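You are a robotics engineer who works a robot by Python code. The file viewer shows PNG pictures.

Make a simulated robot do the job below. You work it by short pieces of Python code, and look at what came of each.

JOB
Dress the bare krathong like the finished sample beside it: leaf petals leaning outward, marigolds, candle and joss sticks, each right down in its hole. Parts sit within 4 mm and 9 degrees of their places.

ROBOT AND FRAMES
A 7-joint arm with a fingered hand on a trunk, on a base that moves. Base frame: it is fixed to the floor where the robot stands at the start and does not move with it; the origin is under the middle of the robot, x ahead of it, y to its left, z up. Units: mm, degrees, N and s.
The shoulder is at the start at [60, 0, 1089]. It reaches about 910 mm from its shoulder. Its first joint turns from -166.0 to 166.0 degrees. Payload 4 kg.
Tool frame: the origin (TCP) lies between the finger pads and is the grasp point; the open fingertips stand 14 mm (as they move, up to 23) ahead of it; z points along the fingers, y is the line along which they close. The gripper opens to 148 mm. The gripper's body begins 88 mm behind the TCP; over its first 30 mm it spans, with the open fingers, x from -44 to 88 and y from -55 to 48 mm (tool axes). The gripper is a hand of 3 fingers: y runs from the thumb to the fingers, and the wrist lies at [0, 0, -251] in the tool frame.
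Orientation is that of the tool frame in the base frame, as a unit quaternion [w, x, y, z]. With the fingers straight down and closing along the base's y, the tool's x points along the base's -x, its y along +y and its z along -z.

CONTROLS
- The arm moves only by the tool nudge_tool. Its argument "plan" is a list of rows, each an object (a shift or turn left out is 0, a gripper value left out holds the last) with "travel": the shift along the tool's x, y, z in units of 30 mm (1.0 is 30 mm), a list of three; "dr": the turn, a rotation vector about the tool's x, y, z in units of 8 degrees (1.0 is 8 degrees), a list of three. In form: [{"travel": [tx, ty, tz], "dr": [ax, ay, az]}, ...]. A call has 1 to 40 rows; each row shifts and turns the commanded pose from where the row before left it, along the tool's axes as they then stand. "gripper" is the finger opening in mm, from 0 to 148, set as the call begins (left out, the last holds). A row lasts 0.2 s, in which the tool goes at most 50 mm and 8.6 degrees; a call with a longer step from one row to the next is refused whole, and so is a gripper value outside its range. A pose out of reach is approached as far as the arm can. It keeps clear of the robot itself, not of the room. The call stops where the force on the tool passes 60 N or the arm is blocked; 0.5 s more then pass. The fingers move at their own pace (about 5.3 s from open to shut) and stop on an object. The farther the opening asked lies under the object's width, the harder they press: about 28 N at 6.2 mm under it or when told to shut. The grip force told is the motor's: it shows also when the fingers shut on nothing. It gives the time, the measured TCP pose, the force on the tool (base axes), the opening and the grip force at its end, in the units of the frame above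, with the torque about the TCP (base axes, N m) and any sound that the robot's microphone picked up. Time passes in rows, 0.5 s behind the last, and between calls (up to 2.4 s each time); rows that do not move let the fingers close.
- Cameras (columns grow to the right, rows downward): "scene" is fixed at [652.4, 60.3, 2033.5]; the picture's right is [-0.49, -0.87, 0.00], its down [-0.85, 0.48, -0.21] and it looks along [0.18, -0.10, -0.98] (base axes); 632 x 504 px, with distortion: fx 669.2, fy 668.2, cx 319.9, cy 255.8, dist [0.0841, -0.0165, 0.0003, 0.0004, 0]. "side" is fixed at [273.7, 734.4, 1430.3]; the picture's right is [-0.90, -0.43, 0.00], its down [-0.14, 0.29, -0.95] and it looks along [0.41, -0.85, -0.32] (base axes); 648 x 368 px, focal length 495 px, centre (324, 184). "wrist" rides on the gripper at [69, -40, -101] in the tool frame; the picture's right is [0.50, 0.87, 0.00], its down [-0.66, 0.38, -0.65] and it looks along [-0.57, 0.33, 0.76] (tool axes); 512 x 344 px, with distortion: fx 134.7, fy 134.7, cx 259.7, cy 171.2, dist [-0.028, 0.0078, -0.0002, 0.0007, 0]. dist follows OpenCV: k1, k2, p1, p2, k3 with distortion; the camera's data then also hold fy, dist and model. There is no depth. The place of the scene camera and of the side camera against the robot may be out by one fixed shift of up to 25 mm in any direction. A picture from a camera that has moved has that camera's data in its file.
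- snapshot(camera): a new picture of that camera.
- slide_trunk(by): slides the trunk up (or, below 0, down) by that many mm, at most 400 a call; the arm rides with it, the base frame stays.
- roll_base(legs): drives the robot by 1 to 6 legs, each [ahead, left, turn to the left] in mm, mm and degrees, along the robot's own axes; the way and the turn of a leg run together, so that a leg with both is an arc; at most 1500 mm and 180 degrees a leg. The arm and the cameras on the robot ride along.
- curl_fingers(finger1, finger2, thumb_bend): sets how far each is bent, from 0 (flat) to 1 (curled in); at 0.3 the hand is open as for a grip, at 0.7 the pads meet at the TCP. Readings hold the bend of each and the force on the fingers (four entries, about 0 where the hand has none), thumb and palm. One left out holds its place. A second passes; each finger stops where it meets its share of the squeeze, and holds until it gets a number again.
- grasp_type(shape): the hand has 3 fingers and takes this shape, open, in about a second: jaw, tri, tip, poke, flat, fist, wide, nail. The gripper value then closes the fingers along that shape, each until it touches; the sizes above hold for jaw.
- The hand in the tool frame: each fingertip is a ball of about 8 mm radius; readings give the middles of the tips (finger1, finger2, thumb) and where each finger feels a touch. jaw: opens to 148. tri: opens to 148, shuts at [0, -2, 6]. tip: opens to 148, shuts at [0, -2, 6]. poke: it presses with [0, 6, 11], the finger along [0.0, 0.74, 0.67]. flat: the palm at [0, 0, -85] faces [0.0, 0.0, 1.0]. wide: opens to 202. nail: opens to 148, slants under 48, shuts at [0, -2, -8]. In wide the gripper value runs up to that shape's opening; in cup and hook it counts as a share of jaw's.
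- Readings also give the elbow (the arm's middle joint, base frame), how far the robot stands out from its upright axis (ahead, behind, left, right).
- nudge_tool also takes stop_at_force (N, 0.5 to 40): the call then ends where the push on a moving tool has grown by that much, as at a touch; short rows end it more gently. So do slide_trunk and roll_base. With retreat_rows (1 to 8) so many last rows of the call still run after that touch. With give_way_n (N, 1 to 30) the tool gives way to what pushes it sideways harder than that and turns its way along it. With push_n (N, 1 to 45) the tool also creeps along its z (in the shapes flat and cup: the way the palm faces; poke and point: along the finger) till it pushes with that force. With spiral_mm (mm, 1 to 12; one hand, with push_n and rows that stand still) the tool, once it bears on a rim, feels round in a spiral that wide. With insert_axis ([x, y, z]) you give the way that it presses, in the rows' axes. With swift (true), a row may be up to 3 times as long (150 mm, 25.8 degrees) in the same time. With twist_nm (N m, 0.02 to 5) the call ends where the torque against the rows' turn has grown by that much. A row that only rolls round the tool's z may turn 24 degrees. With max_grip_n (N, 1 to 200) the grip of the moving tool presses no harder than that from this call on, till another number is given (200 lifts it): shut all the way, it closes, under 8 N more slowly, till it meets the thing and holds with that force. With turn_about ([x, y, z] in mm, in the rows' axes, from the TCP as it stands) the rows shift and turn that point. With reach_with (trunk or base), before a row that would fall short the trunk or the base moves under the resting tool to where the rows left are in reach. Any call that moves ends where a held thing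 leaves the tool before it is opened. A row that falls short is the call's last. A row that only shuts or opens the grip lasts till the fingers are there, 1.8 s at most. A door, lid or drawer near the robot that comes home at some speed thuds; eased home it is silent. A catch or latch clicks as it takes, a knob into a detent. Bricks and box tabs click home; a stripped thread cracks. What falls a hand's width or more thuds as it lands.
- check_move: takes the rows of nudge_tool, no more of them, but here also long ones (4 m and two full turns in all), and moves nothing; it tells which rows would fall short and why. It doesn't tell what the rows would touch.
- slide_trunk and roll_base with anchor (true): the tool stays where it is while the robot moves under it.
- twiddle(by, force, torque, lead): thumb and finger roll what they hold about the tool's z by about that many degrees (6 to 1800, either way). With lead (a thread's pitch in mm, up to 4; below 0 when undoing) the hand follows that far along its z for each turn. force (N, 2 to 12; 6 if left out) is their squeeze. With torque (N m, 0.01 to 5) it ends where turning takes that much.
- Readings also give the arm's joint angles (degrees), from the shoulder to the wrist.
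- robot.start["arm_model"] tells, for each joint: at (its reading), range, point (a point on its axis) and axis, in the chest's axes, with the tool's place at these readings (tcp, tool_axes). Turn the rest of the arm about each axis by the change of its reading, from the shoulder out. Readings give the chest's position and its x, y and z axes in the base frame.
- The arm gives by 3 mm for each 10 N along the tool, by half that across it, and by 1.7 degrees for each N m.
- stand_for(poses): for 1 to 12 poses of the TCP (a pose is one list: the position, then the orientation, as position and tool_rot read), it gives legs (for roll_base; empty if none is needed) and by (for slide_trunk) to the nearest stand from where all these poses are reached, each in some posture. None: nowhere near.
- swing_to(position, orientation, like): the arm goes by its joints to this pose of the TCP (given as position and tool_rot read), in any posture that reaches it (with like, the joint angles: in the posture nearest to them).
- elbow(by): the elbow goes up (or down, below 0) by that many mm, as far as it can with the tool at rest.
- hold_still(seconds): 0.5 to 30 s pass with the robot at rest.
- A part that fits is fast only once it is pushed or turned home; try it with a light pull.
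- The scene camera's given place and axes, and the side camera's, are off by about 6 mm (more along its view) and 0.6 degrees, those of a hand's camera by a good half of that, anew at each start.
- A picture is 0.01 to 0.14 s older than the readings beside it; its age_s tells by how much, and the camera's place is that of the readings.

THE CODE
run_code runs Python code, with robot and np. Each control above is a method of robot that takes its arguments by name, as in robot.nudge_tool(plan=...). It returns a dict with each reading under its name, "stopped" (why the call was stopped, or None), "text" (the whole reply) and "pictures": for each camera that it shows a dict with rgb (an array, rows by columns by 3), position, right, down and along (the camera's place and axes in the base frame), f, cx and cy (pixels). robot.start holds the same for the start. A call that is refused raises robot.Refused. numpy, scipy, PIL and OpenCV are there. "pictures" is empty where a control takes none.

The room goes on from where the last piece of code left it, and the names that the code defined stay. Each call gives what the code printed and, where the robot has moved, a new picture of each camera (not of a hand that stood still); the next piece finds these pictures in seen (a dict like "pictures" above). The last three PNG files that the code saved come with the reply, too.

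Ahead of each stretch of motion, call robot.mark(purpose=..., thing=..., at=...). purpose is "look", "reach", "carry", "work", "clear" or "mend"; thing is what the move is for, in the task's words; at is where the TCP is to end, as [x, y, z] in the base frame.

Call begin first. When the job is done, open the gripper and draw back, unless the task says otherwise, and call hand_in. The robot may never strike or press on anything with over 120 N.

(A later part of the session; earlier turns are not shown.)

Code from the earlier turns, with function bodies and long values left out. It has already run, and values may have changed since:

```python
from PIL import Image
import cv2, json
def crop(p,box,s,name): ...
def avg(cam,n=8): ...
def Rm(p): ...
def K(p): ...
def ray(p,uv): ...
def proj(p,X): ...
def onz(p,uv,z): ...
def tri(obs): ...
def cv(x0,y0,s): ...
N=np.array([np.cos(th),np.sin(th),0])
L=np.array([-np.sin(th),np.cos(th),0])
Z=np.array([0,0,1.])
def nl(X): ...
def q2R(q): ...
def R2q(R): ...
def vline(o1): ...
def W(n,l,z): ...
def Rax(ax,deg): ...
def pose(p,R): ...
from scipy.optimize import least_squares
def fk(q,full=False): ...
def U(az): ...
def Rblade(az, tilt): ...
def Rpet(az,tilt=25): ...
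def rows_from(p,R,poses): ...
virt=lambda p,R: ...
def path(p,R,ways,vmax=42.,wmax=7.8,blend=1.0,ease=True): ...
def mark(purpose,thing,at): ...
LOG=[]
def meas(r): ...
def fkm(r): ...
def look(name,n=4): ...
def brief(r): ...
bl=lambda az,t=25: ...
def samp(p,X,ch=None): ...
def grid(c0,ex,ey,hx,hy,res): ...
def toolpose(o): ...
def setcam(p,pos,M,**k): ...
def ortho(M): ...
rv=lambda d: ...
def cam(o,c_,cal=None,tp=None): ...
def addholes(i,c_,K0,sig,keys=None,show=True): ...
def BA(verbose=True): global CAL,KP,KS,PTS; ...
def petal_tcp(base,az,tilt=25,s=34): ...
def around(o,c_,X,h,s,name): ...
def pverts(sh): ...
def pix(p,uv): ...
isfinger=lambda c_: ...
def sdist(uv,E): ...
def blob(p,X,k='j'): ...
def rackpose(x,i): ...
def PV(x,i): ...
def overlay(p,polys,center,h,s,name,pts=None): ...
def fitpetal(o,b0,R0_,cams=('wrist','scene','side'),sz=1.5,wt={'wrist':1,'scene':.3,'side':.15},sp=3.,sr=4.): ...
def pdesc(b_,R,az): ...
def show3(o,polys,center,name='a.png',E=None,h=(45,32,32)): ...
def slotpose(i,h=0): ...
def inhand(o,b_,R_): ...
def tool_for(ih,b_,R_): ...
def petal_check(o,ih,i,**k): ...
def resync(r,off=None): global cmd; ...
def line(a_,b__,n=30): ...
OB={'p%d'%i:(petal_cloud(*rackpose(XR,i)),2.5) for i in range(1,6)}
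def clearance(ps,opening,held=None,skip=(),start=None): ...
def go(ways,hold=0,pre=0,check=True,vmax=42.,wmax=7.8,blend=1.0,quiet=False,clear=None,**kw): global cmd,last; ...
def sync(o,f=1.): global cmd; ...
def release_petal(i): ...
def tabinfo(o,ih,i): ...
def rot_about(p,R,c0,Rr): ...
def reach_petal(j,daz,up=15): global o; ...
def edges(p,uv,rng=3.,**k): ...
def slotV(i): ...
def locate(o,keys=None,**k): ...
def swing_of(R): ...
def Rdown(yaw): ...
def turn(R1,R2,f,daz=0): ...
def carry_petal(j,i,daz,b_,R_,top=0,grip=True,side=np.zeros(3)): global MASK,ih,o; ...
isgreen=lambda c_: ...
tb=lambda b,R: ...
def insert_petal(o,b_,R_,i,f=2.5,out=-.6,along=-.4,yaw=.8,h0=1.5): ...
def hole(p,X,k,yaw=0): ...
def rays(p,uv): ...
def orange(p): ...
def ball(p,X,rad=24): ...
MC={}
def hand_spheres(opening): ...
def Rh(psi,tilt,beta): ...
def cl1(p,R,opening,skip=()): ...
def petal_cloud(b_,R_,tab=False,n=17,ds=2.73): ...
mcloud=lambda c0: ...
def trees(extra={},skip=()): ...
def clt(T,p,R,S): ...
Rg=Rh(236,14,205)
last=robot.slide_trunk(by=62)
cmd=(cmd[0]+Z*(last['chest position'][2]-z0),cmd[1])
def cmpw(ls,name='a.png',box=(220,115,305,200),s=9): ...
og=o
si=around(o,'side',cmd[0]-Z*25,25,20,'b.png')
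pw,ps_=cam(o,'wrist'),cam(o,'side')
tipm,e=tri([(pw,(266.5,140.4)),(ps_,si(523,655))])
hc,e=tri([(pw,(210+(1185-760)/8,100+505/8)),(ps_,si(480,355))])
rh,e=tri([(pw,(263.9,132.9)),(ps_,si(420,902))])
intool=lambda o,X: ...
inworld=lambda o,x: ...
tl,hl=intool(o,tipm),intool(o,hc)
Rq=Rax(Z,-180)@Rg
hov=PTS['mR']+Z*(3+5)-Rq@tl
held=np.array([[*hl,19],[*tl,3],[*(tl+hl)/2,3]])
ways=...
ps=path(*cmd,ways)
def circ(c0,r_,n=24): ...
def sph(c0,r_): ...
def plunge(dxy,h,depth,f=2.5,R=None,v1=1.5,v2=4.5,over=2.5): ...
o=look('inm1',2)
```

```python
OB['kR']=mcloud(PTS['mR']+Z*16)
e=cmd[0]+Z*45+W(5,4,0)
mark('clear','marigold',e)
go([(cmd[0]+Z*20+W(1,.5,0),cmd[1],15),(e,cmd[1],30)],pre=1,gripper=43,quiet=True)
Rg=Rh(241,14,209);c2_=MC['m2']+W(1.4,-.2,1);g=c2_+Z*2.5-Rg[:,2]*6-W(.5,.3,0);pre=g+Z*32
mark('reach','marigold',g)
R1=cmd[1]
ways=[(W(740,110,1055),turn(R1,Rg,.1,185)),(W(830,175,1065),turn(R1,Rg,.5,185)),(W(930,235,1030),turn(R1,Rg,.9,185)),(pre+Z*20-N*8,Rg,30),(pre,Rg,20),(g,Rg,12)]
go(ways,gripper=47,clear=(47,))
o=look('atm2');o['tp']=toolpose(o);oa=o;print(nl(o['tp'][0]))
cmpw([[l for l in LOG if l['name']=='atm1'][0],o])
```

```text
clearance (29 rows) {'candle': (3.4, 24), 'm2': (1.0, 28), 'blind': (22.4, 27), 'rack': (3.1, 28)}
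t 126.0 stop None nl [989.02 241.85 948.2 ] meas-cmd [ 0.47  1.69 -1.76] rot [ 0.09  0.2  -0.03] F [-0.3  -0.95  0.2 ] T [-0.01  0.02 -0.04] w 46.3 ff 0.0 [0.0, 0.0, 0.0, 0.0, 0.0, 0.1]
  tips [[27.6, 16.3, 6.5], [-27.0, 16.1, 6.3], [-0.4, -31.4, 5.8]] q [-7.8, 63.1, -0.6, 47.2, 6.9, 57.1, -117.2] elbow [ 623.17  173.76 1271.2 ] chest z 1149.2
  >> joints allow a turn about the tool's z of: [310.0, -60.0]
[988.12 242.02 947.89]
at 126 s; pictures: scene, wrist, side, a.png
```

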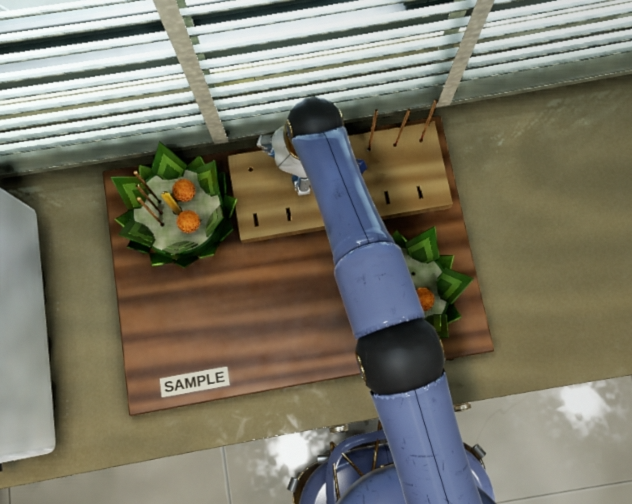

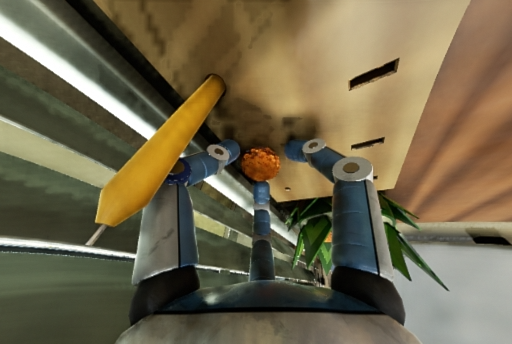

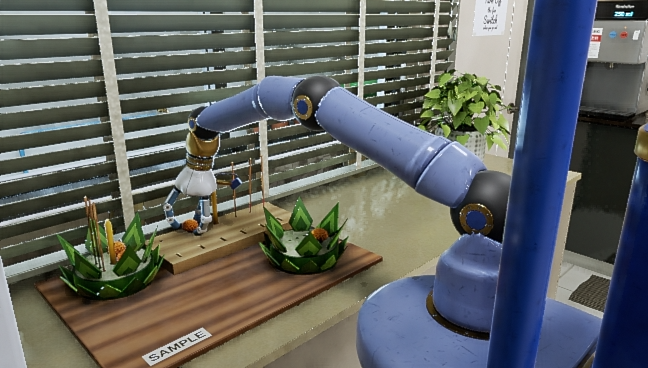

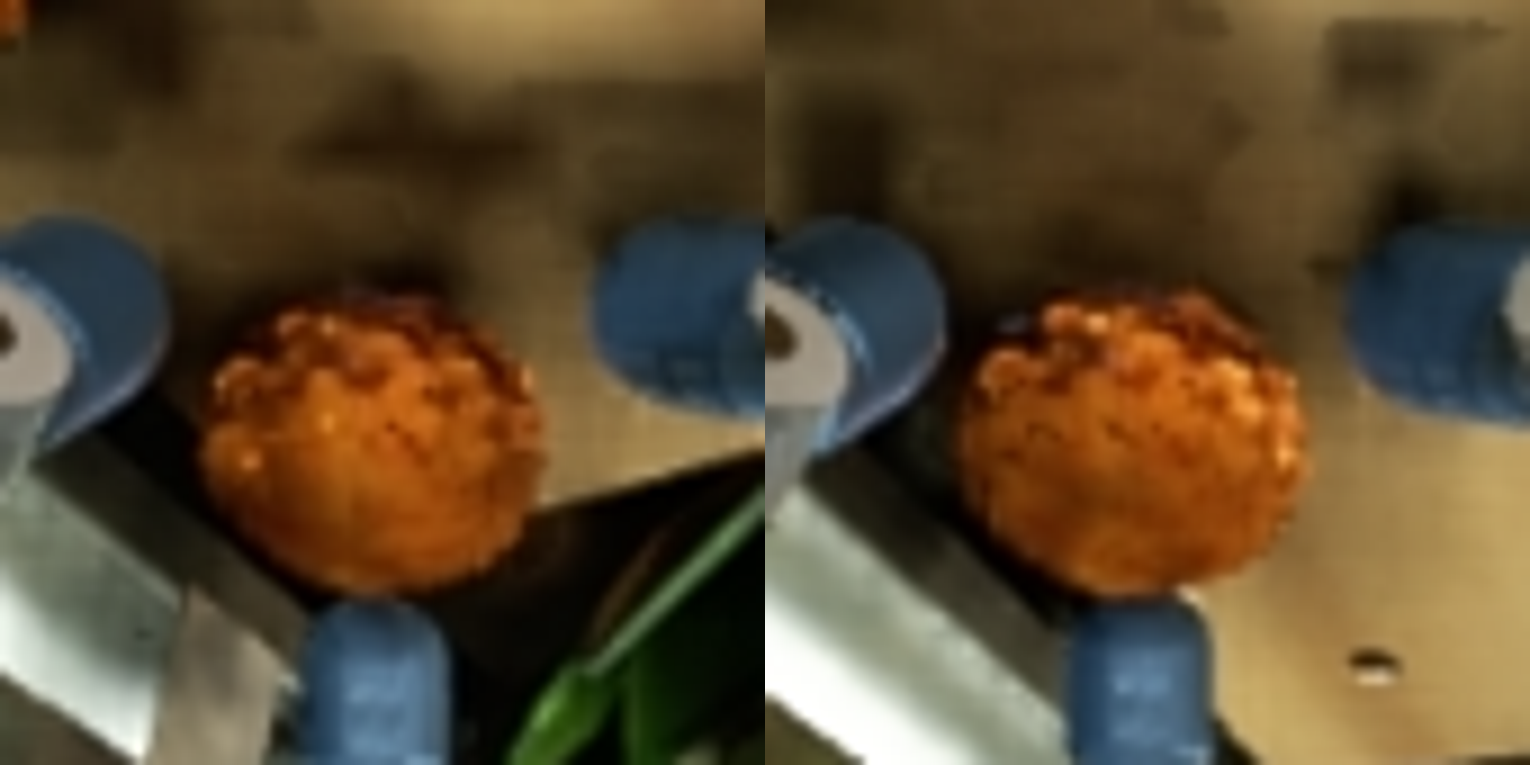

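```python
go([(cmd[0]+W(1.7,.6,.8),Rg)],blend=.2,hold=3,gripper=0,max_grip_n=12)
og=look('gripm2');og['tp']=toolpose(og);print(nl(og['tp'][0]))
assert min(np.array(last['finger forces'])[[0,1,4]])>4
mark('carry','marigold',PTS['mL']+Z*24)
ways=[(cmd[0]+Z*26,Rg,8),(cmd[0]+Z*52-N*14+L*2,Rg,25)]
go(ways,clear=(30,None,('m2',)))
o=look('liftm2',6);o['tp']=toolpose(o);print(nl(o['tp'][0]))
pw,ps_=cam(o,'wrist'),cam(o,'side')
si=around(o,'side',cmd[0]-Z*25,25,20,'b.png');w=around(o,'wrist',inworld(o,tl),25,20,'a.png')
print(proj(pw,inworld(o,tl)),proj(ps_,inworld(o,tl)))
```

```text
t 127.3 stop None nl [990.91 238.59 950.5 ] meas-cmd [ 0.66 -2.17 -0.26] rot [-0.01  0.19 -0.15] F [ 0.4  -1.13 -0.4 ] T [-0.03 -0.03  0.  ] w 31.1 ff 12.6 [9.4, 9.3, 0.0, 0.0, 9.7, 0.1]
  tips [[19.8, 11.7, 5.5], [-19.4, 11.1, 5.0], [-0.1, -21.6, 6.0]] q [-7.8, 63.2, -0.6, 46.5, 6.8, 57.5, -117.1] elbow [ 622.95  175.59 1265.9 ] chest z 1149.1
  >> mean force: [0.3, -0.56, 0.22]
  >> touch: [[14.9, 10.0, 4.8], [-15.1, 7.3, 6.2], [0.9, -16.9, 7.5]]
  >> joints allow a turn about the tool's z of: [310.0, -60.0]
[990.38 240.9  950.27]
clearance (6 rows) {'candle': (7.5, 4), 'rack': (6.5, 0), 'blind': (23.9, 2)}
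t 128.9 stop None nl [ 975.53  242.82 1004.  ] meas-cmd [-0.72  0.07  1.24] rot [-0.01  0.07 -0.04] F [ 0.38 -0.18  0.  ] T [-0.01 -0.07  0.01] w 31.2 ff 12.7 [10.2, 9.9, 0.0, 0.0, 9.9, 0.0]
  tips [[19.8, 12.0, 5.0], [-19.1, 11.0, 5.6], [-0.1, -21.6, 6.0]] q [-8.0, 56.3, -0.4, 50.6, 6.3, 60.3, -116.3] elbow [ 606.79  176.9  1304.9 ] chest z 1149.1
  >> touch: [[14.5, 9.8, 5.1], [-14.8, 6.9, 5.6], [0.7, -16.8, 6.4]]
  >> joints allow a turn about the tool's z of: [310.0, -60.0]
[ 976.11  243.   1003.5 ]
b.png side (166, 187, 20)
a.png wrist (241, 114, 20)
[266.66 139.76] [191.29 219.95]
at 129 s; pictures: scene, wrist, side, b.png, a.png
```

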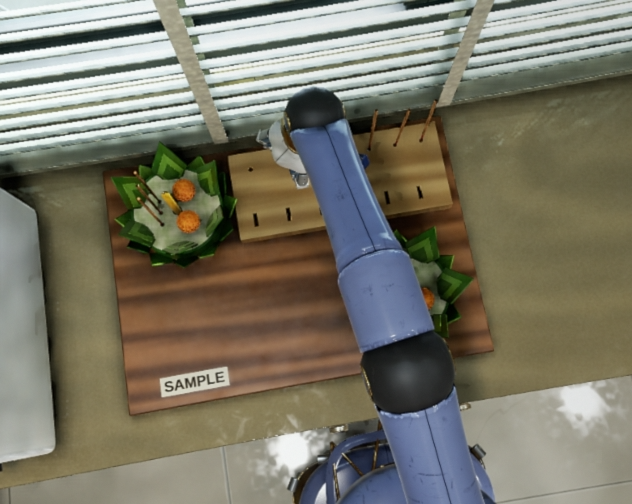

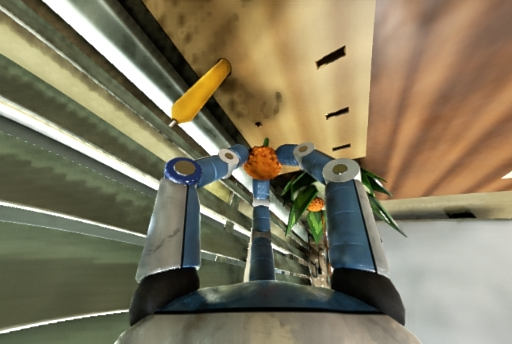

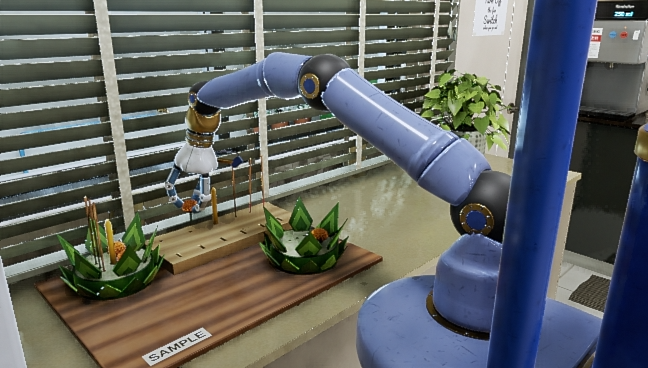

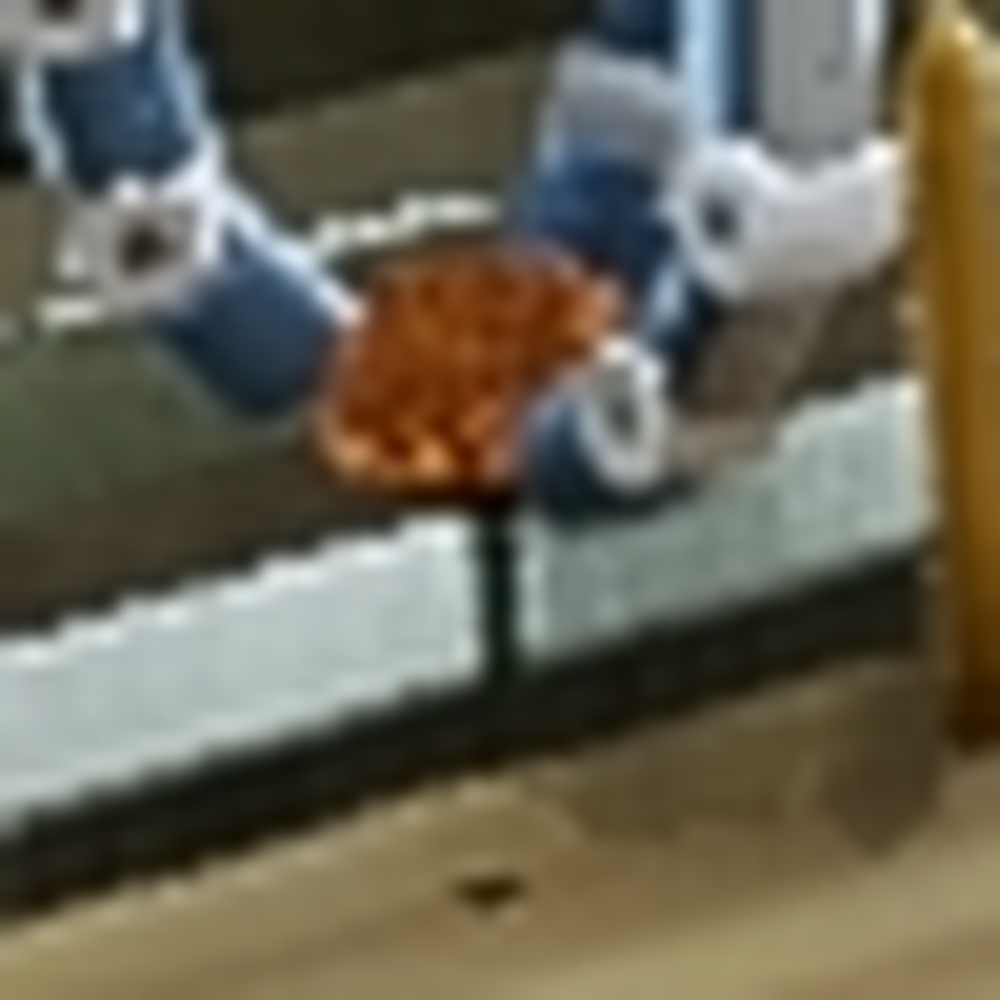

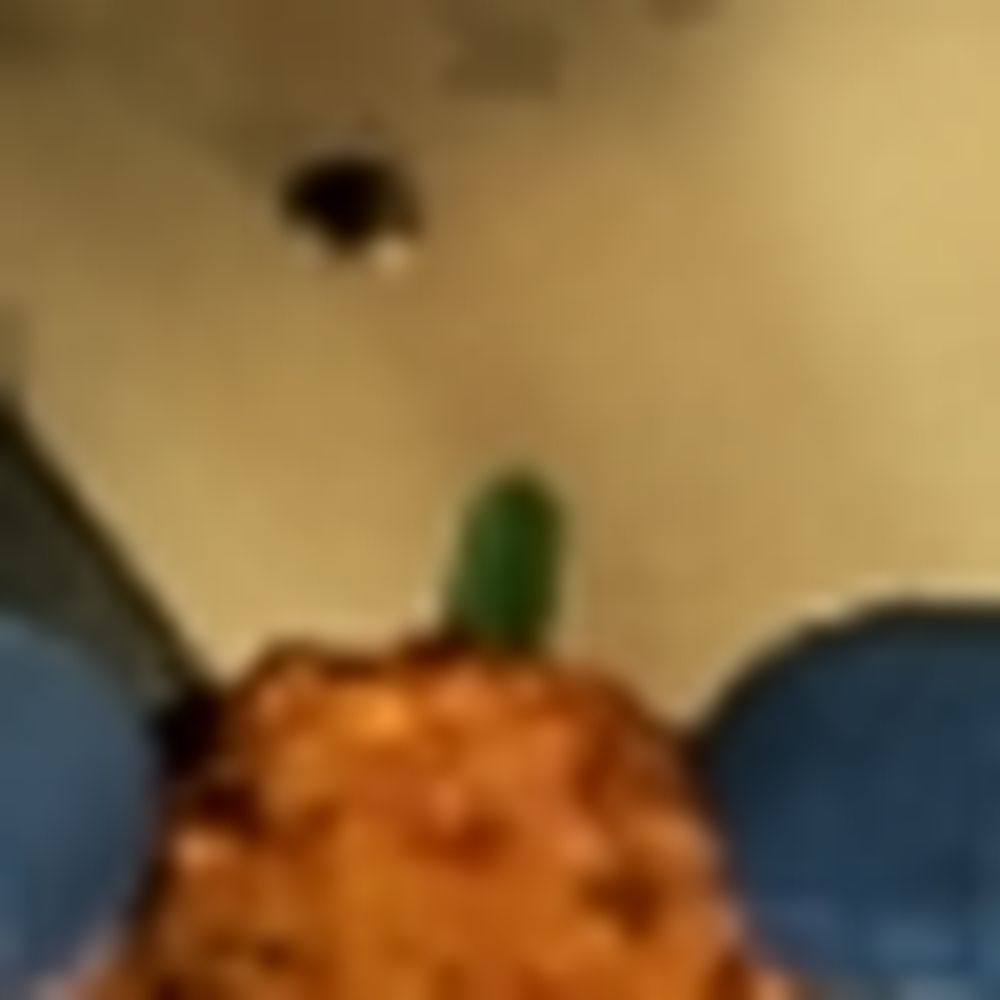

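```python
tipm=onz(pw,w(514,520),inworld(o,tl)[2]-.6);print(nl(tipm-inworld(o,tl)));tl=intool(o,tipm)
OB.pop('m2')
for d in range(34,56,4):
    Rq=Rax(Z,d)@Rg;print(d,cl1(PTS['mL']-Z*19-Rq@tl,Rq,42,('disc',)))
Rq=Rax(Z,44)@Rg;hov=PTS['mL']+Z*(3+4.5)-Rq@tl
ways=[(W(935,232,1040),turn(Rg,Rq,.1,44)),(W(850,185,1078),turn(Rg,Rq,.5,44)),(W(765,142,1068),turn(Rg,Rq,.9,44)),(hov+Z*35+W(5,-2,0),Rq),(hov+Z*10,Rq,25),(hov,Rq,10)]
go(ways,clear=(30,held))
FREE=['candle','jL','jM','jR']
def _locate(o,keys,verbose=True,tol=.35):
    tp0=toolpose(o);tp=tp0
    for it in range(2):
        p=cam(o,'wrist',tp=tp);obs=[]
        for k in keys:
            u=proj(p,PTS[k])
            if not(12<u[0]<500 and 12<u[1]<330):continue
            h=hole(p,PTS[k],k);A={'s':170,'c':190,'j':33,'m':69}[k[0]]
            if h and h[2]<0.02 and abs(h[1]/A-1)<tol and np.linalg.norm(h[0]-PTS[k])<4:obs.append((k,proj(p,h[0])))
        if len(obs)<1:
            print('locate: too few');o['tp']=tp0;return
        f=lambda x:(tp0[0]+x[:3],rv(x[3:])@tp0[1])
        s=least_squares(lambda x:np.r_[((proj(cam(o,'wrist',tp=f(x)),[PTS[k] for k,_ in obs])-np.array([u for _,u in obs]))/.15).ravel(),x/[.8,.8,.5,.07,.07,.1]],np.zeros(6),loss='soft_l1');tp=f(s.x)
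    o['tp']=tp
    if verbose:print('locate',[k for k,_ in obs],'rms %.2f'%np.sqrt((s.fun**2).mean()),nl(s.x[:3]),s.x[3:],'tp-cmd',nl(tp[0]-o['cmd'][0]))
o=look('hovm2');locate(o)
print('tip-hole',nl(inworld(o,tl)-PTS['mL']))
show3(o,[(sph(inworld(o,tl),3),(255,0,0)),(circ(PTS['mL'],4.5),(0,255,255))],PTS['mL']+Z*8,h=(20,26,20))
```

```text
[ 0.39  0.73 -0.6 ]
34 [('k3', 3.7), ('k5', 9.0), ('kR', 9.5)]
38 [('k3', 4.7), ('kR', 6.6), ('k5', 10.2)]
42 [('kR', 3.7), ('k3', 5.6), ('k4', 10.7)]
46 [('kR', 0.8), ('k3', 6.5), ('k4', 9.1)]
50 [('kR', -2.1), ('k3', 7.4), ('k4', 7.7)]
54 [('kR', -5.0), ('k4', 6.4), ('k3', 8.6)]
clearance (11 rows) {'candle': (12.3, 0), 'k2': (25.6, 5), 'disc': (5.4, 10), 'kR': (17.3, 10), 'k3': (23.9, 10), 'k5': (27.7, 10), 'k4': (26.6, 10)}
t 131.5 stop None nl [718.01 134.43 991.5 ] meas-cmd [-4.91 -0.25  1.3 ] rot [0.05 0.36 0.2 ] F [ 0.54 -0.34  0.  ] T [-0.01 -0.    0.01] w 31.6 ff 8.5 [10.6, 9.8, 0.0, 0.1, 10.4, 0.0]
  tips [[21.0, 11.3, 5.1], [-19.1, 11.0, 5.6], [-0.1, -22.4, 5.1]] q [39.5, 25.8, 37.9, 116.7, -2.7, 40.0, -168.6] elbow [ 454.7    37.99 1442.2 ] chest z 1149.4
  >> touch: [[16.5, 10.3, 5.4], [-14.4, 7.9, 6.5], [0.5, -17.0, 6.8]]
  >> joints allow a turn about the tool's z of: [360.0, -50.0]
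locate ['jL', 'jM', 'jR'] rms 0.77 [ 1.62 -0.67  0.29] [-0.   -0.01  0.03] tp-cmd [-2.56 -0.35  1.04]
tip-hole [-2.78 -0.42  8.55]
at 131 s; pictures: scene, wrist, side, a.png
```

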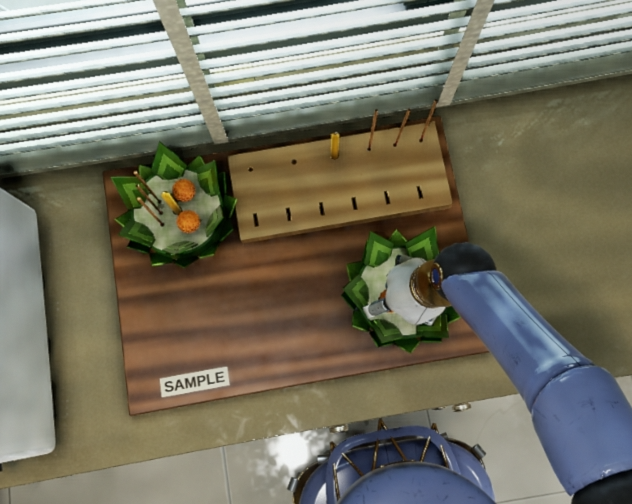

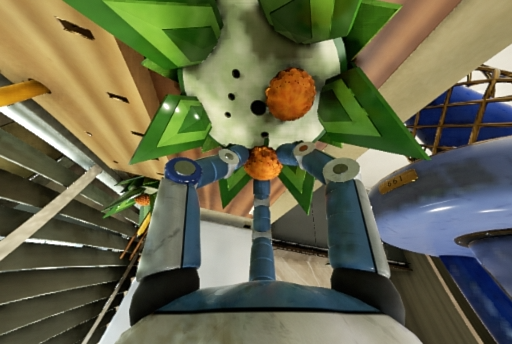

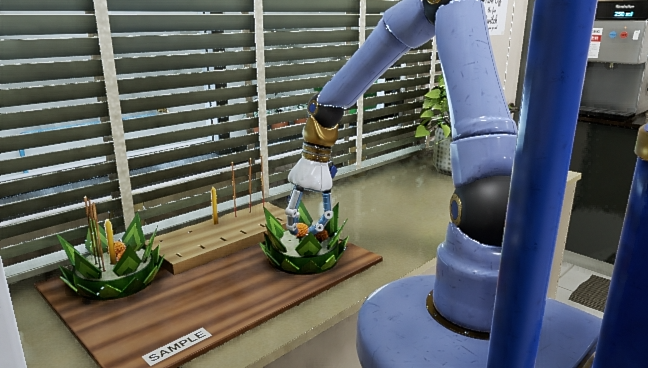

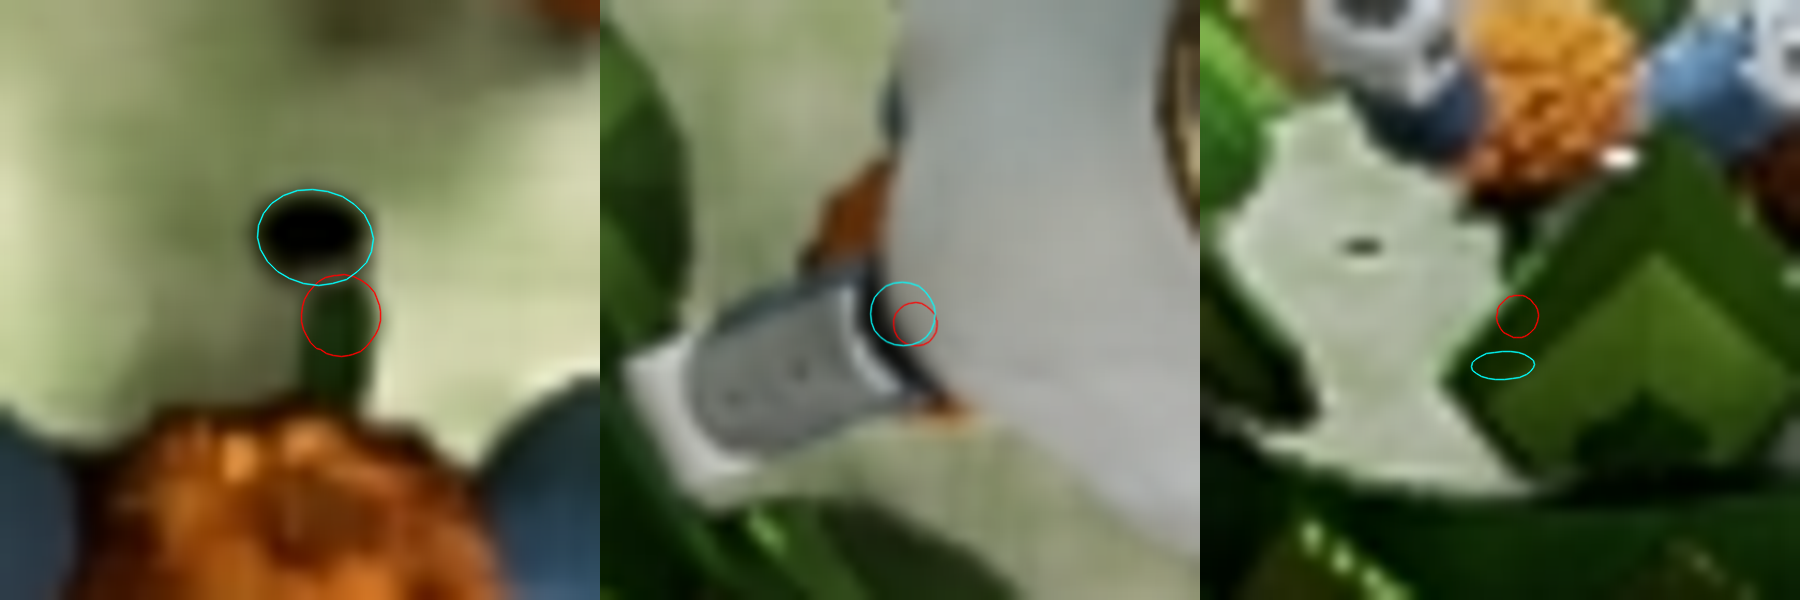

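```python
o1=o;o=look('hovm2b');locate(o);print(nl(o['wrist']['position']-o1['wrist']['position']))
print('tip-hole',nl(inworld(o,tl)-PTS['mL']))
show3(o,[(sph(inworld(o,tl),3),(255,0,0)),(circ(PTS['mL'],4.5),(0,255,255))],PTS['mL']+Z*8,h=(20,26,20))
```

```text
locate ['jL', 'jM', 'jR'] rms 0.78 [ 1.62 -0.67  0.3 ] [-0.   -0.01  0.03] tp-cmd [-2.56 -0.35  1.05]
[0. 0. 0.]
tip-hole [-2.78 -0.42  8.56]
at 131 s; pictures: a.png
```

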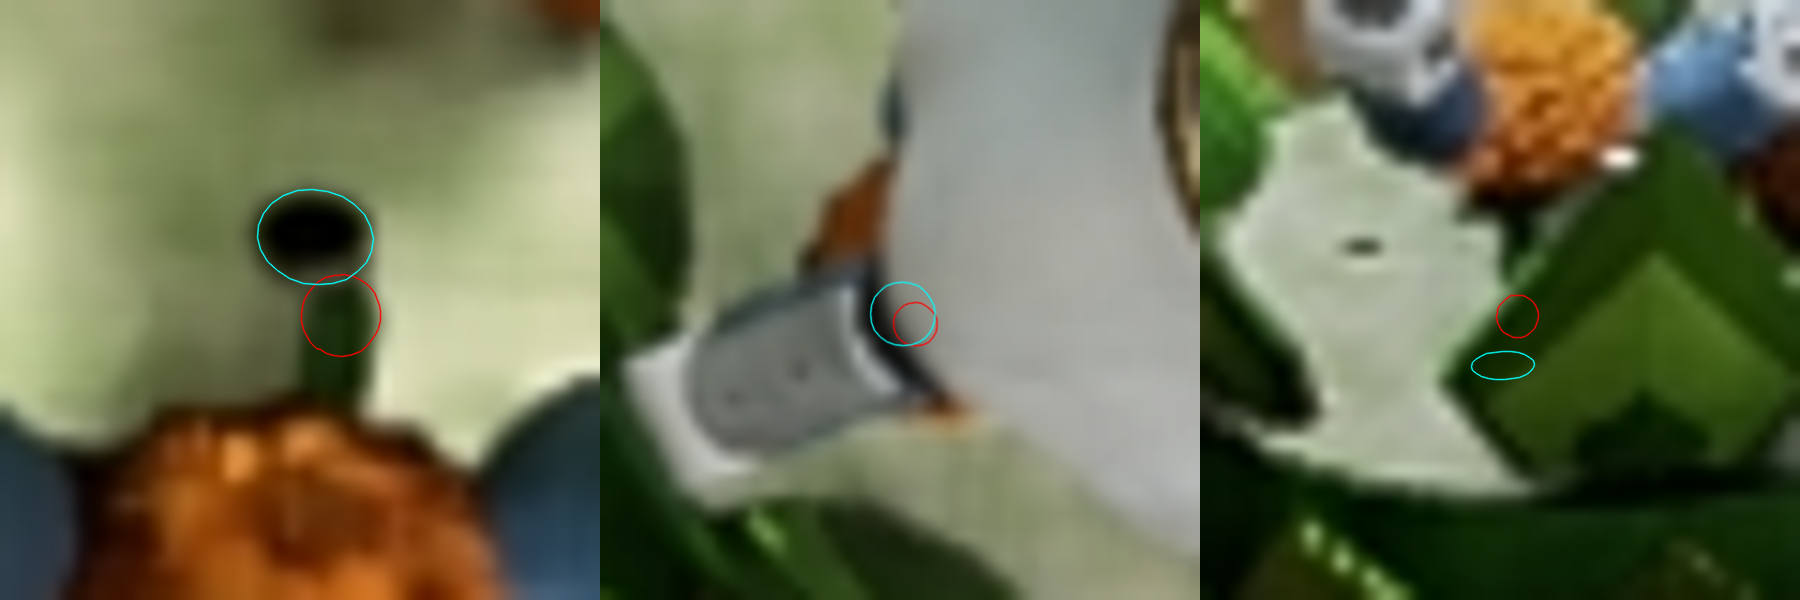

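```python
e=inworld(o,tl)-PTS['mL'];p1,R1=rot_about(cmd[0],cmd[1],cmd[0]+cmd[1]@tl,Rax(Z,-5))
go([(p1-e*[.85,.85,0]-Z*3,R1)],blend=.3,wmax=3)
o=look('hovm2c');locate(o);e=inworld(o,tl)-PTS['mL'];print('tip-hole',nl(e))
if np.linalg.norm(e[:2])<2:
    plunge(-e*[1,1,0],e[2]-3,21.5)
    o=look('inm2',2);locate(o);print('tcp',nl(o['tp'][0]-PTS['mL']))
show3(o,[],PTS['mL']+Z*15,h=(35,26,25))
```

```text
t 132.4 stop None nl [723.17 134.23 987.1 ] meas-cmd [-1.95 -0.74 -0.1 ] rot [-0.15 -0.1   0.34] F [ 0.03 -0.09 -0.2 ] T [ 0.01 -0.02 -0.01] w 31.2 ff 8.7 [7.2, 6.6, 0.0, 0.1, 6.9, 0.0]
  tips [[21.0, 11.3, 5.1], [-18.4, 11.5, 5.9], [0.5, -22.2, 6.1]] q [40.8, 26.3, 39.5, 117.5, -4.8, 37.6, -162.2] elbow [ 455.78   35.83 1438.3 ] chest z 1149.4
  >> touch: [[16.0, 9.3, 4.8], [-14.9, 7.7, 6.0], [0.5, -17.0, 6.3]]
  >> joints allow a turn about the tool's z of: [360.0, -60.0]
locate ['jM', 'jR'] rms 0.47 [ 0.86 -0.59  0.04] [-0.   -0.    0.01] tp-cmd [-0.6  -1.23 -0.07]
tip-hole [ 1.87 -0.95  4.42]
at 132 s; pictures: scene, wrist, side, a.png
```

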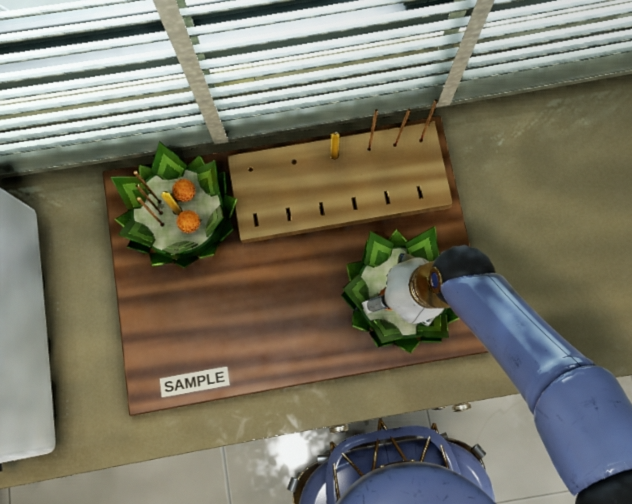

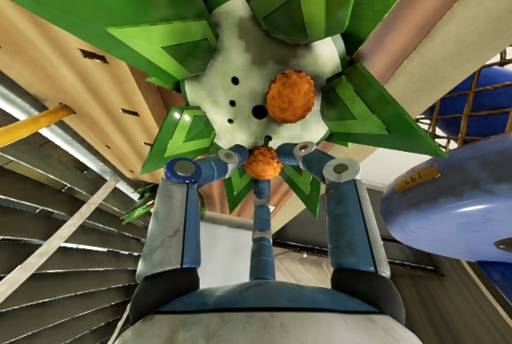

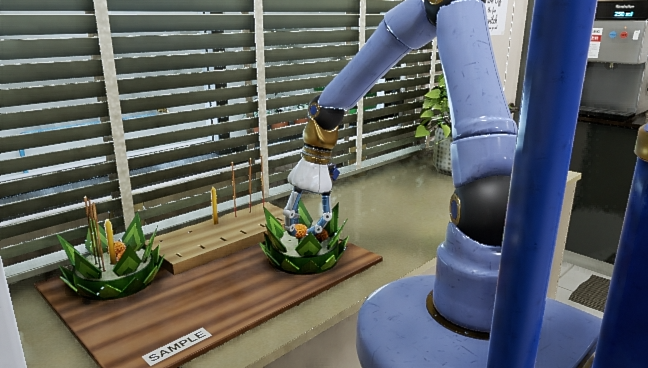

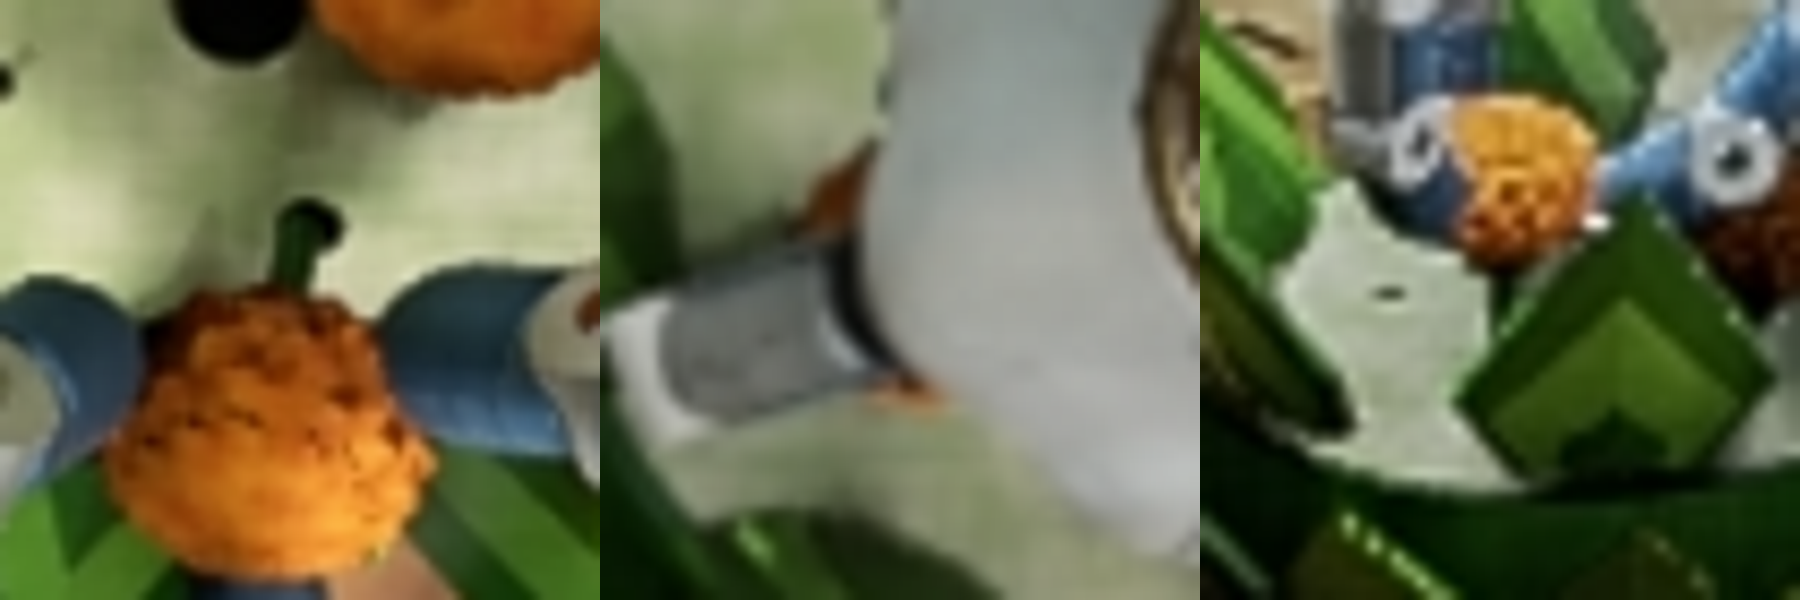

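```python
plunge(-e*[.85,.85,0],e[2]-3,21.5)
o=look('inm2',2);locate(o);print('tcp',nl(o['tp'][0]-PTS['mL']))
show3(o,[],PTS['mL']+Z*15,h=(35,26,25))
```

```text
t 135.4 stop stopped in row 12: the force on the tool changed by as much as was asked; the commanded pose now lies on the row's line, as far along as the tool got nl [723.22 134.99 964.3 ] meas-cmd [-0.31 -0.78  2.53] rot [-0.01 -0.02 -0.  ] F [-0.92  0.21  0.2 ] T [ 0.04 -0.02  0.  ] w 31.8 ff 9.6 [7.9, 7.9, 0.0, 0.0, 7.7, 0.0]
  tips [[20.1, 12.0, 4.5], [-19.4, 11.1, 4.4], [0.3, -21.6, 5.9]] q [40.8, 29.8, 40.0, 118.6, -9.3, 34.0, -158.4] elbow [ 465.03   29.43 1426.4 ] chest z 1149.0
  >> touch: [[14.4, 10.1, 4.5], [-15.1, 7.1, 5.5], [1.3, -16.5, 5.4]]
  >> joints allow a turn about the tool's z of: [360.0, -60.0]
  >> stopped in row 12: the force on the tool changed by as much as was asked; the commanded pose now lies on the row's line, as far along as the tool got
tip depth 22.1 of 21.5
locate ['jM', 'jR'] rms 0.80 [ 1.04 -1.   -0.33] [-0.    0.    0.01] tp-cmd [-0.08 -1.32 -0.21]
tcp [ 1.37 -2.08 24.28]
at 135 s; pictures: scene, wrist, side, a.png
```

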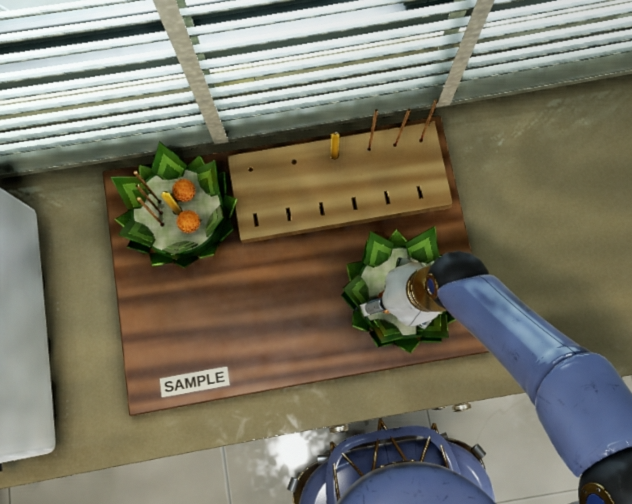

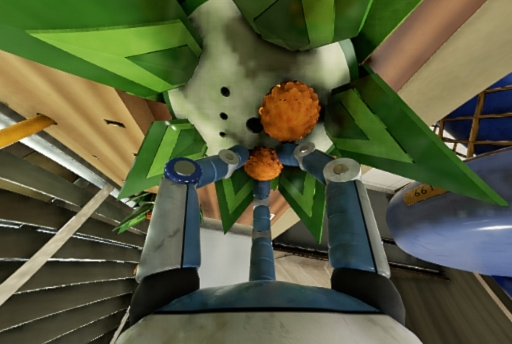

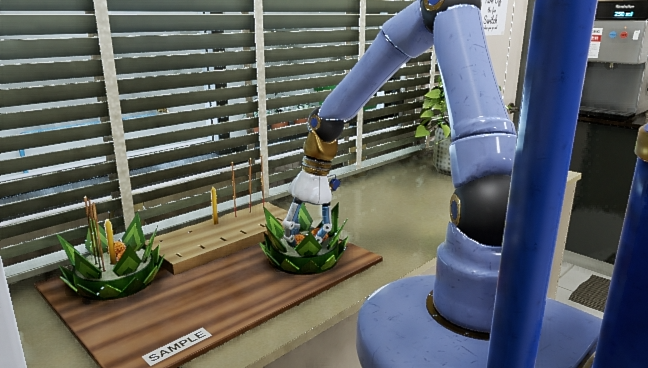

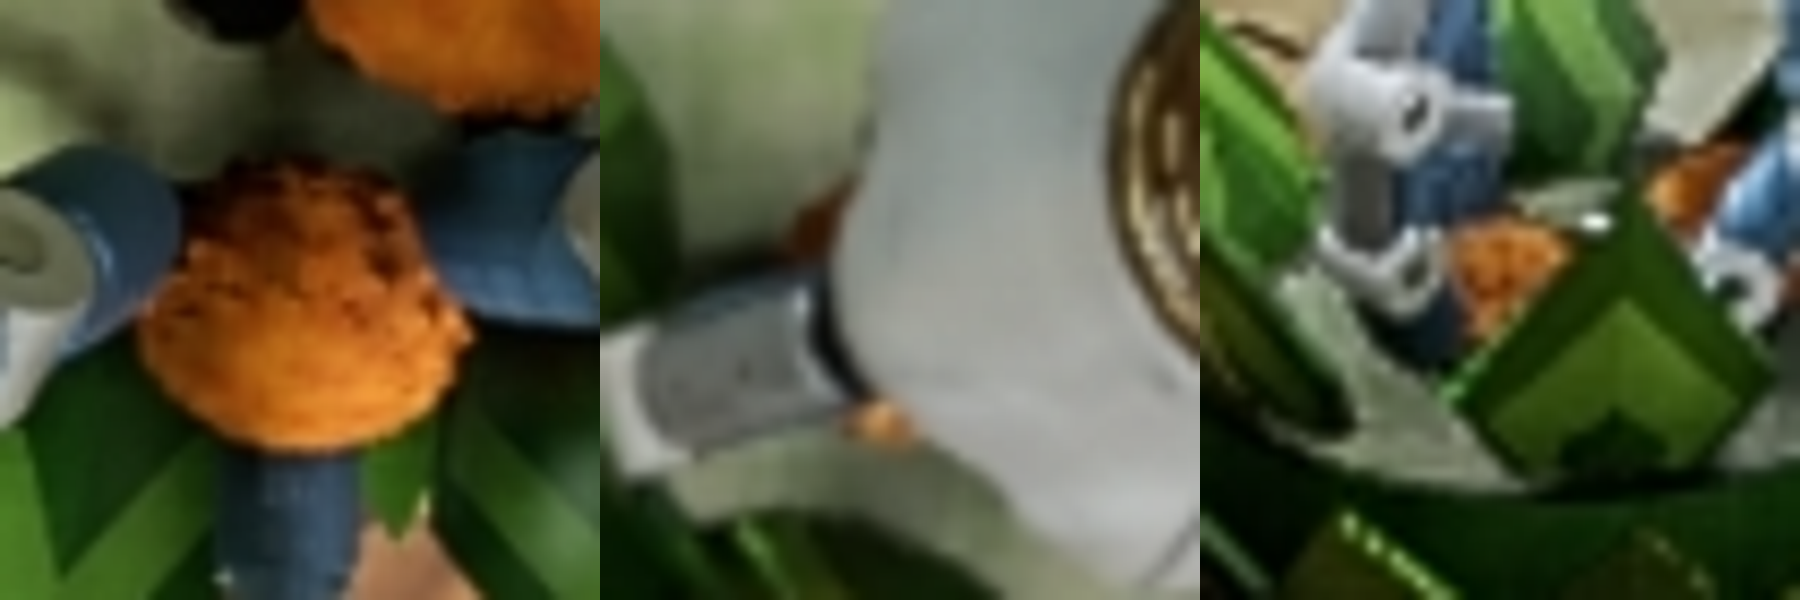

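```python
def strip(p,A,B,hw,res=.1,ds=1.5):
    n=int(np.linalg.norm(B-A)/ds)+1;C=np.linspace(A,B,n);e=np.cross(B-A,(A+B)/2-p['position']);e/=-np.linalg.norm(e)
    ts=np.arange(-hw,hw+1e-6,res);X=C[:,None]+ts[None,:,None]*e;uv=proj(p,C);h,w_=p['rgb'].shape[:2]
    ok=(uv[:,0]>5)&(uv[:,0]<w_-5)&(uv[:,1]>5)&(uv[:,1]<h-5)&((C-p['position'])@p['along']>10)
    return samp(p,X),ts,C,e,ok
def rodlike(col,kind):
    R,G,B=col[...,0],col[...,1],col[...,2]
    if kind=='candle':return (R>1.1*G)&(R<1.7*G)&(G>2*B)&(R>45)
    return (R>1.3*G)&(R>1.7*B)&(R>25)
def rodpts(p,A,B,rad,kind,rng=4.):
    S,ts,C,e,ok=strip(p,A,B,rad+rng+5);out=[];mmpp=np.linalg.norm(C-p['position'],axis=1)/p['f']
    g=np.linalg.norm(np.gradient(S,axis=1),axis=2)
    for i in np.where(ok)[0]:
        px=1/np.linalg.norm(proj(p,C[i]+e)-proj(p,C[i]));r_=max(rad,.9*px);k=int(round(r_/.1))
        cs=np.where(abs(ts)<=rng)[0];sc_=np.sqrt(g[i,cs-k]*g[i,cs+k])*rodlike(S[i,cs],kind)
        j=cs[np.argmax(sc_)]
        if sc_.max()*10*px<9:continue
        m=int(min(k*.8,8*px))+2;ed=[]
        for s_ in(-1,1):
            idx=np.arange(j+s_*k-m,j+s_*k+m+1);idx=idx[(idx>=0)&(idx<len(ts))];w_=np.clip(g[i,idx]-.5*g[i,idx].max(),0,None);ed.append((ts[idx]*w_).sum()/w_.sum())
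        out.append((i,(ed[0]+ed[1])/2,ed[1]-ed[0],px))
    return np.array(out).reshape(-1,4),S,ts,C,e
def fitrod(views,A,B,rad,kind,rng=4.,prior=5.,name=None,spans=None,bias=None):
    A0,B0=A.copy(),B.copy()
    for it in range(2):
        D=[];ims=[]
        for vi,p in enumerate(views):
            f0,f1=(spans or {}).get(vi,(0,1));pts,S,ts,C,e=rodpts(p,A+(B-A)*f0,A+(B-A)*f1,rad,kind,rng if it==0 else 2.)
            f=f0+(f1-f0)*pts[:,0]/(len(C)-1);D.append((f,pts[:,1]-(bias or {}).get(vi,0),e,pts[:,3],pts[:,2]))
            im=cv2.resize(np.clip(S,0,255).astype(np.uint8),(len(ts),len(C)*8),interpolation=cv2.INTER_LINEAR)
            for i,c_,_,_ in pts:cv2.circle(im,(int(round((c_-ts[0])/.1)),int(i*8+4)),1,(0,255,255),-1)
            im[::4,len(ts)//2]=(255,255,255);ims.append(cv2.resize(im[::-1],(len(ts),700)))
        def res(x):
            a_,b__=np.r_[x[:2],0],np.r_[x[2:],0]
            return np.concatenate([((1-f)*(a_@e)+f*(b__@e)-c_)/(.15+.2*px) for f,c_,e,px,_ in D]+[(A-A0+a_)[:2]/prior,(B-B0+b__)[:2]/prior])
        s=least_squares(res,np.zeros(4),loss='soft_l1');s=least_squares(res,s.x,loss='cauchy');a_,b__=np.r_[s.x[:2],0],np.r_[s.x[2:],0];A=A+a_;B=B+b__
    print('  rod',[(len(f),round(float(np.median(c_-(1-f)*(a_@e)-f*(b__@e))),2),round(float(np.median(wd)),1)) if len(f) else 0 for f,c_,e,px,wd in D],'sd',np.sqrt(np.diag(np.linalg.inv(s.jac.T@s.jac))))
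    if name:Image.fromarray(np.hstack(ims)).save(name)
    return A,B
ix={l['name']:i for i,l in enumerate(LOG)}
vs=lambda l:[cam(LOG[i],c_) for i,c_ in l]
atz=lambda A,B,z:A+(B-A)*(z-A[2])/(B[2]-A[2])
ROD={}
ROD['candle']=fitrod(vs([(0,'scene'),(31,'side')]+[(i,'wrist') for i in(9,11,15,30,ix['atm2'],ix['liftm2'])]),W(989.7,171,935),W(989.5,171.5,1005),6,'candle',name='a.png')
for j,nm in(('1','b.png'),('2',None),('3','c.png')):
    A,B=PTS['j%sbase'%j],PTS['j%stop'%j]
    ROD['j'+j]=fitrod(vs([(0,'scene'),(31,'side')]+[(i,'wrist') for i in(2,3,4,6,7,9,17)]),atz(A,B,958),atz(A,B,1062),2.4,'stick',name=nm)
for k,(A,B) in ROD.items():print(k,nl(atz(A,B,925.5)),nl(atz(A,B,1000)),nl(atz(A,B,1068)),'tilt',np.degrees(np.arccos((B-A)[2]/np.linalg.norm(B-A))))
p=cam(LOG[15],'wrist')
def along_rod(p,uv,A,B):
    o_,d=ray(p,uv);u=(B-A)/np.linalg.norm(B-A);t=np.linalg.lstsq(np.c_[u,-d],o_-A,rcond=None)[0];return A+u*t[0]
print([along_rod(p,(300+x_/5,660/5),*ROD['candle'])[2] for x_ in(205,700,815,920)])
```

```text
rod [(47, 1.11, 11.5), (47, 0.56, 12.3), (45, 0.12, 12.0), (47, 0.06, 12.1), (47, 0.04, 11.8), (36, 0.19, 12.1), (47, -1.55, 12.2), (47, -0.32, 12.4)] sd [0.32 0.08 0.25 0.07]
  rod [(70, -0.09, 4.8), (33, 0.3, 4.1), (54, -0.02, 4.7), (43, -0.06, 4.6), (34, 0.13, 4.5), (68, -0.07, 4.5), (4, -0.21, 4.3), (48, 0.03, 4.6), 0] sd [0.14 0.05 0.2  0.07]
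  rod [(70, 0.09, 4.8), (19, -1.32, 4.7), (50, 0.22, 4.7), (70, -0.01, 4.5), (47, 0.06, 4.4), (70, -0.03, 4.4), (16, -0.14, 4.5), (43, 0.11, 4.5), (33, -0.35, 4.9)] sd [0.17 0.07 0.14 0.07]
  rod [(69, 0.23, 4.6), (4, -2.77, 5.2), (20, 0.31, 4.8), (70, -0.01, 4.5), (49, 0.13, 4.6), (70, -0.05, 4.6), (26, -0.1, 4.6), (21, -0.03, 4.5), (59, -0.35, 4.7)] sd [0.24 0.19 0.18 0.14]
candle [989.83 171.13 925.5 ] [ 990.58  171.69 1000.  ] [ 991.27  172.2  1068.  ] tilt 0.7193462416353223
j1 [990.4  111.03 925.5 ] [ 992.29  109.61 1000.  ] [ 994.01  108.3  1068.  ] tilt 1.8190442786334826
j2 [988.34  65.65 925.5 ] [ 987.94   63.19 1000.  ] [ 987.58   60.95 1068.  ] tilt 1.9111742432543197
j3 [989.34  21.17 925.5 ] [ 991.08   19.66 1000.  ] [ 992.66   18.27 1068.  ] tilt 1.7725997446199346
[np.float64(923.9379954311007), np.float64(1010.2272949815608), np.float64(1017.9527710294399), np.float64(1023.4343809926099)]
at 135 s; pictures: b.png, c.png
```

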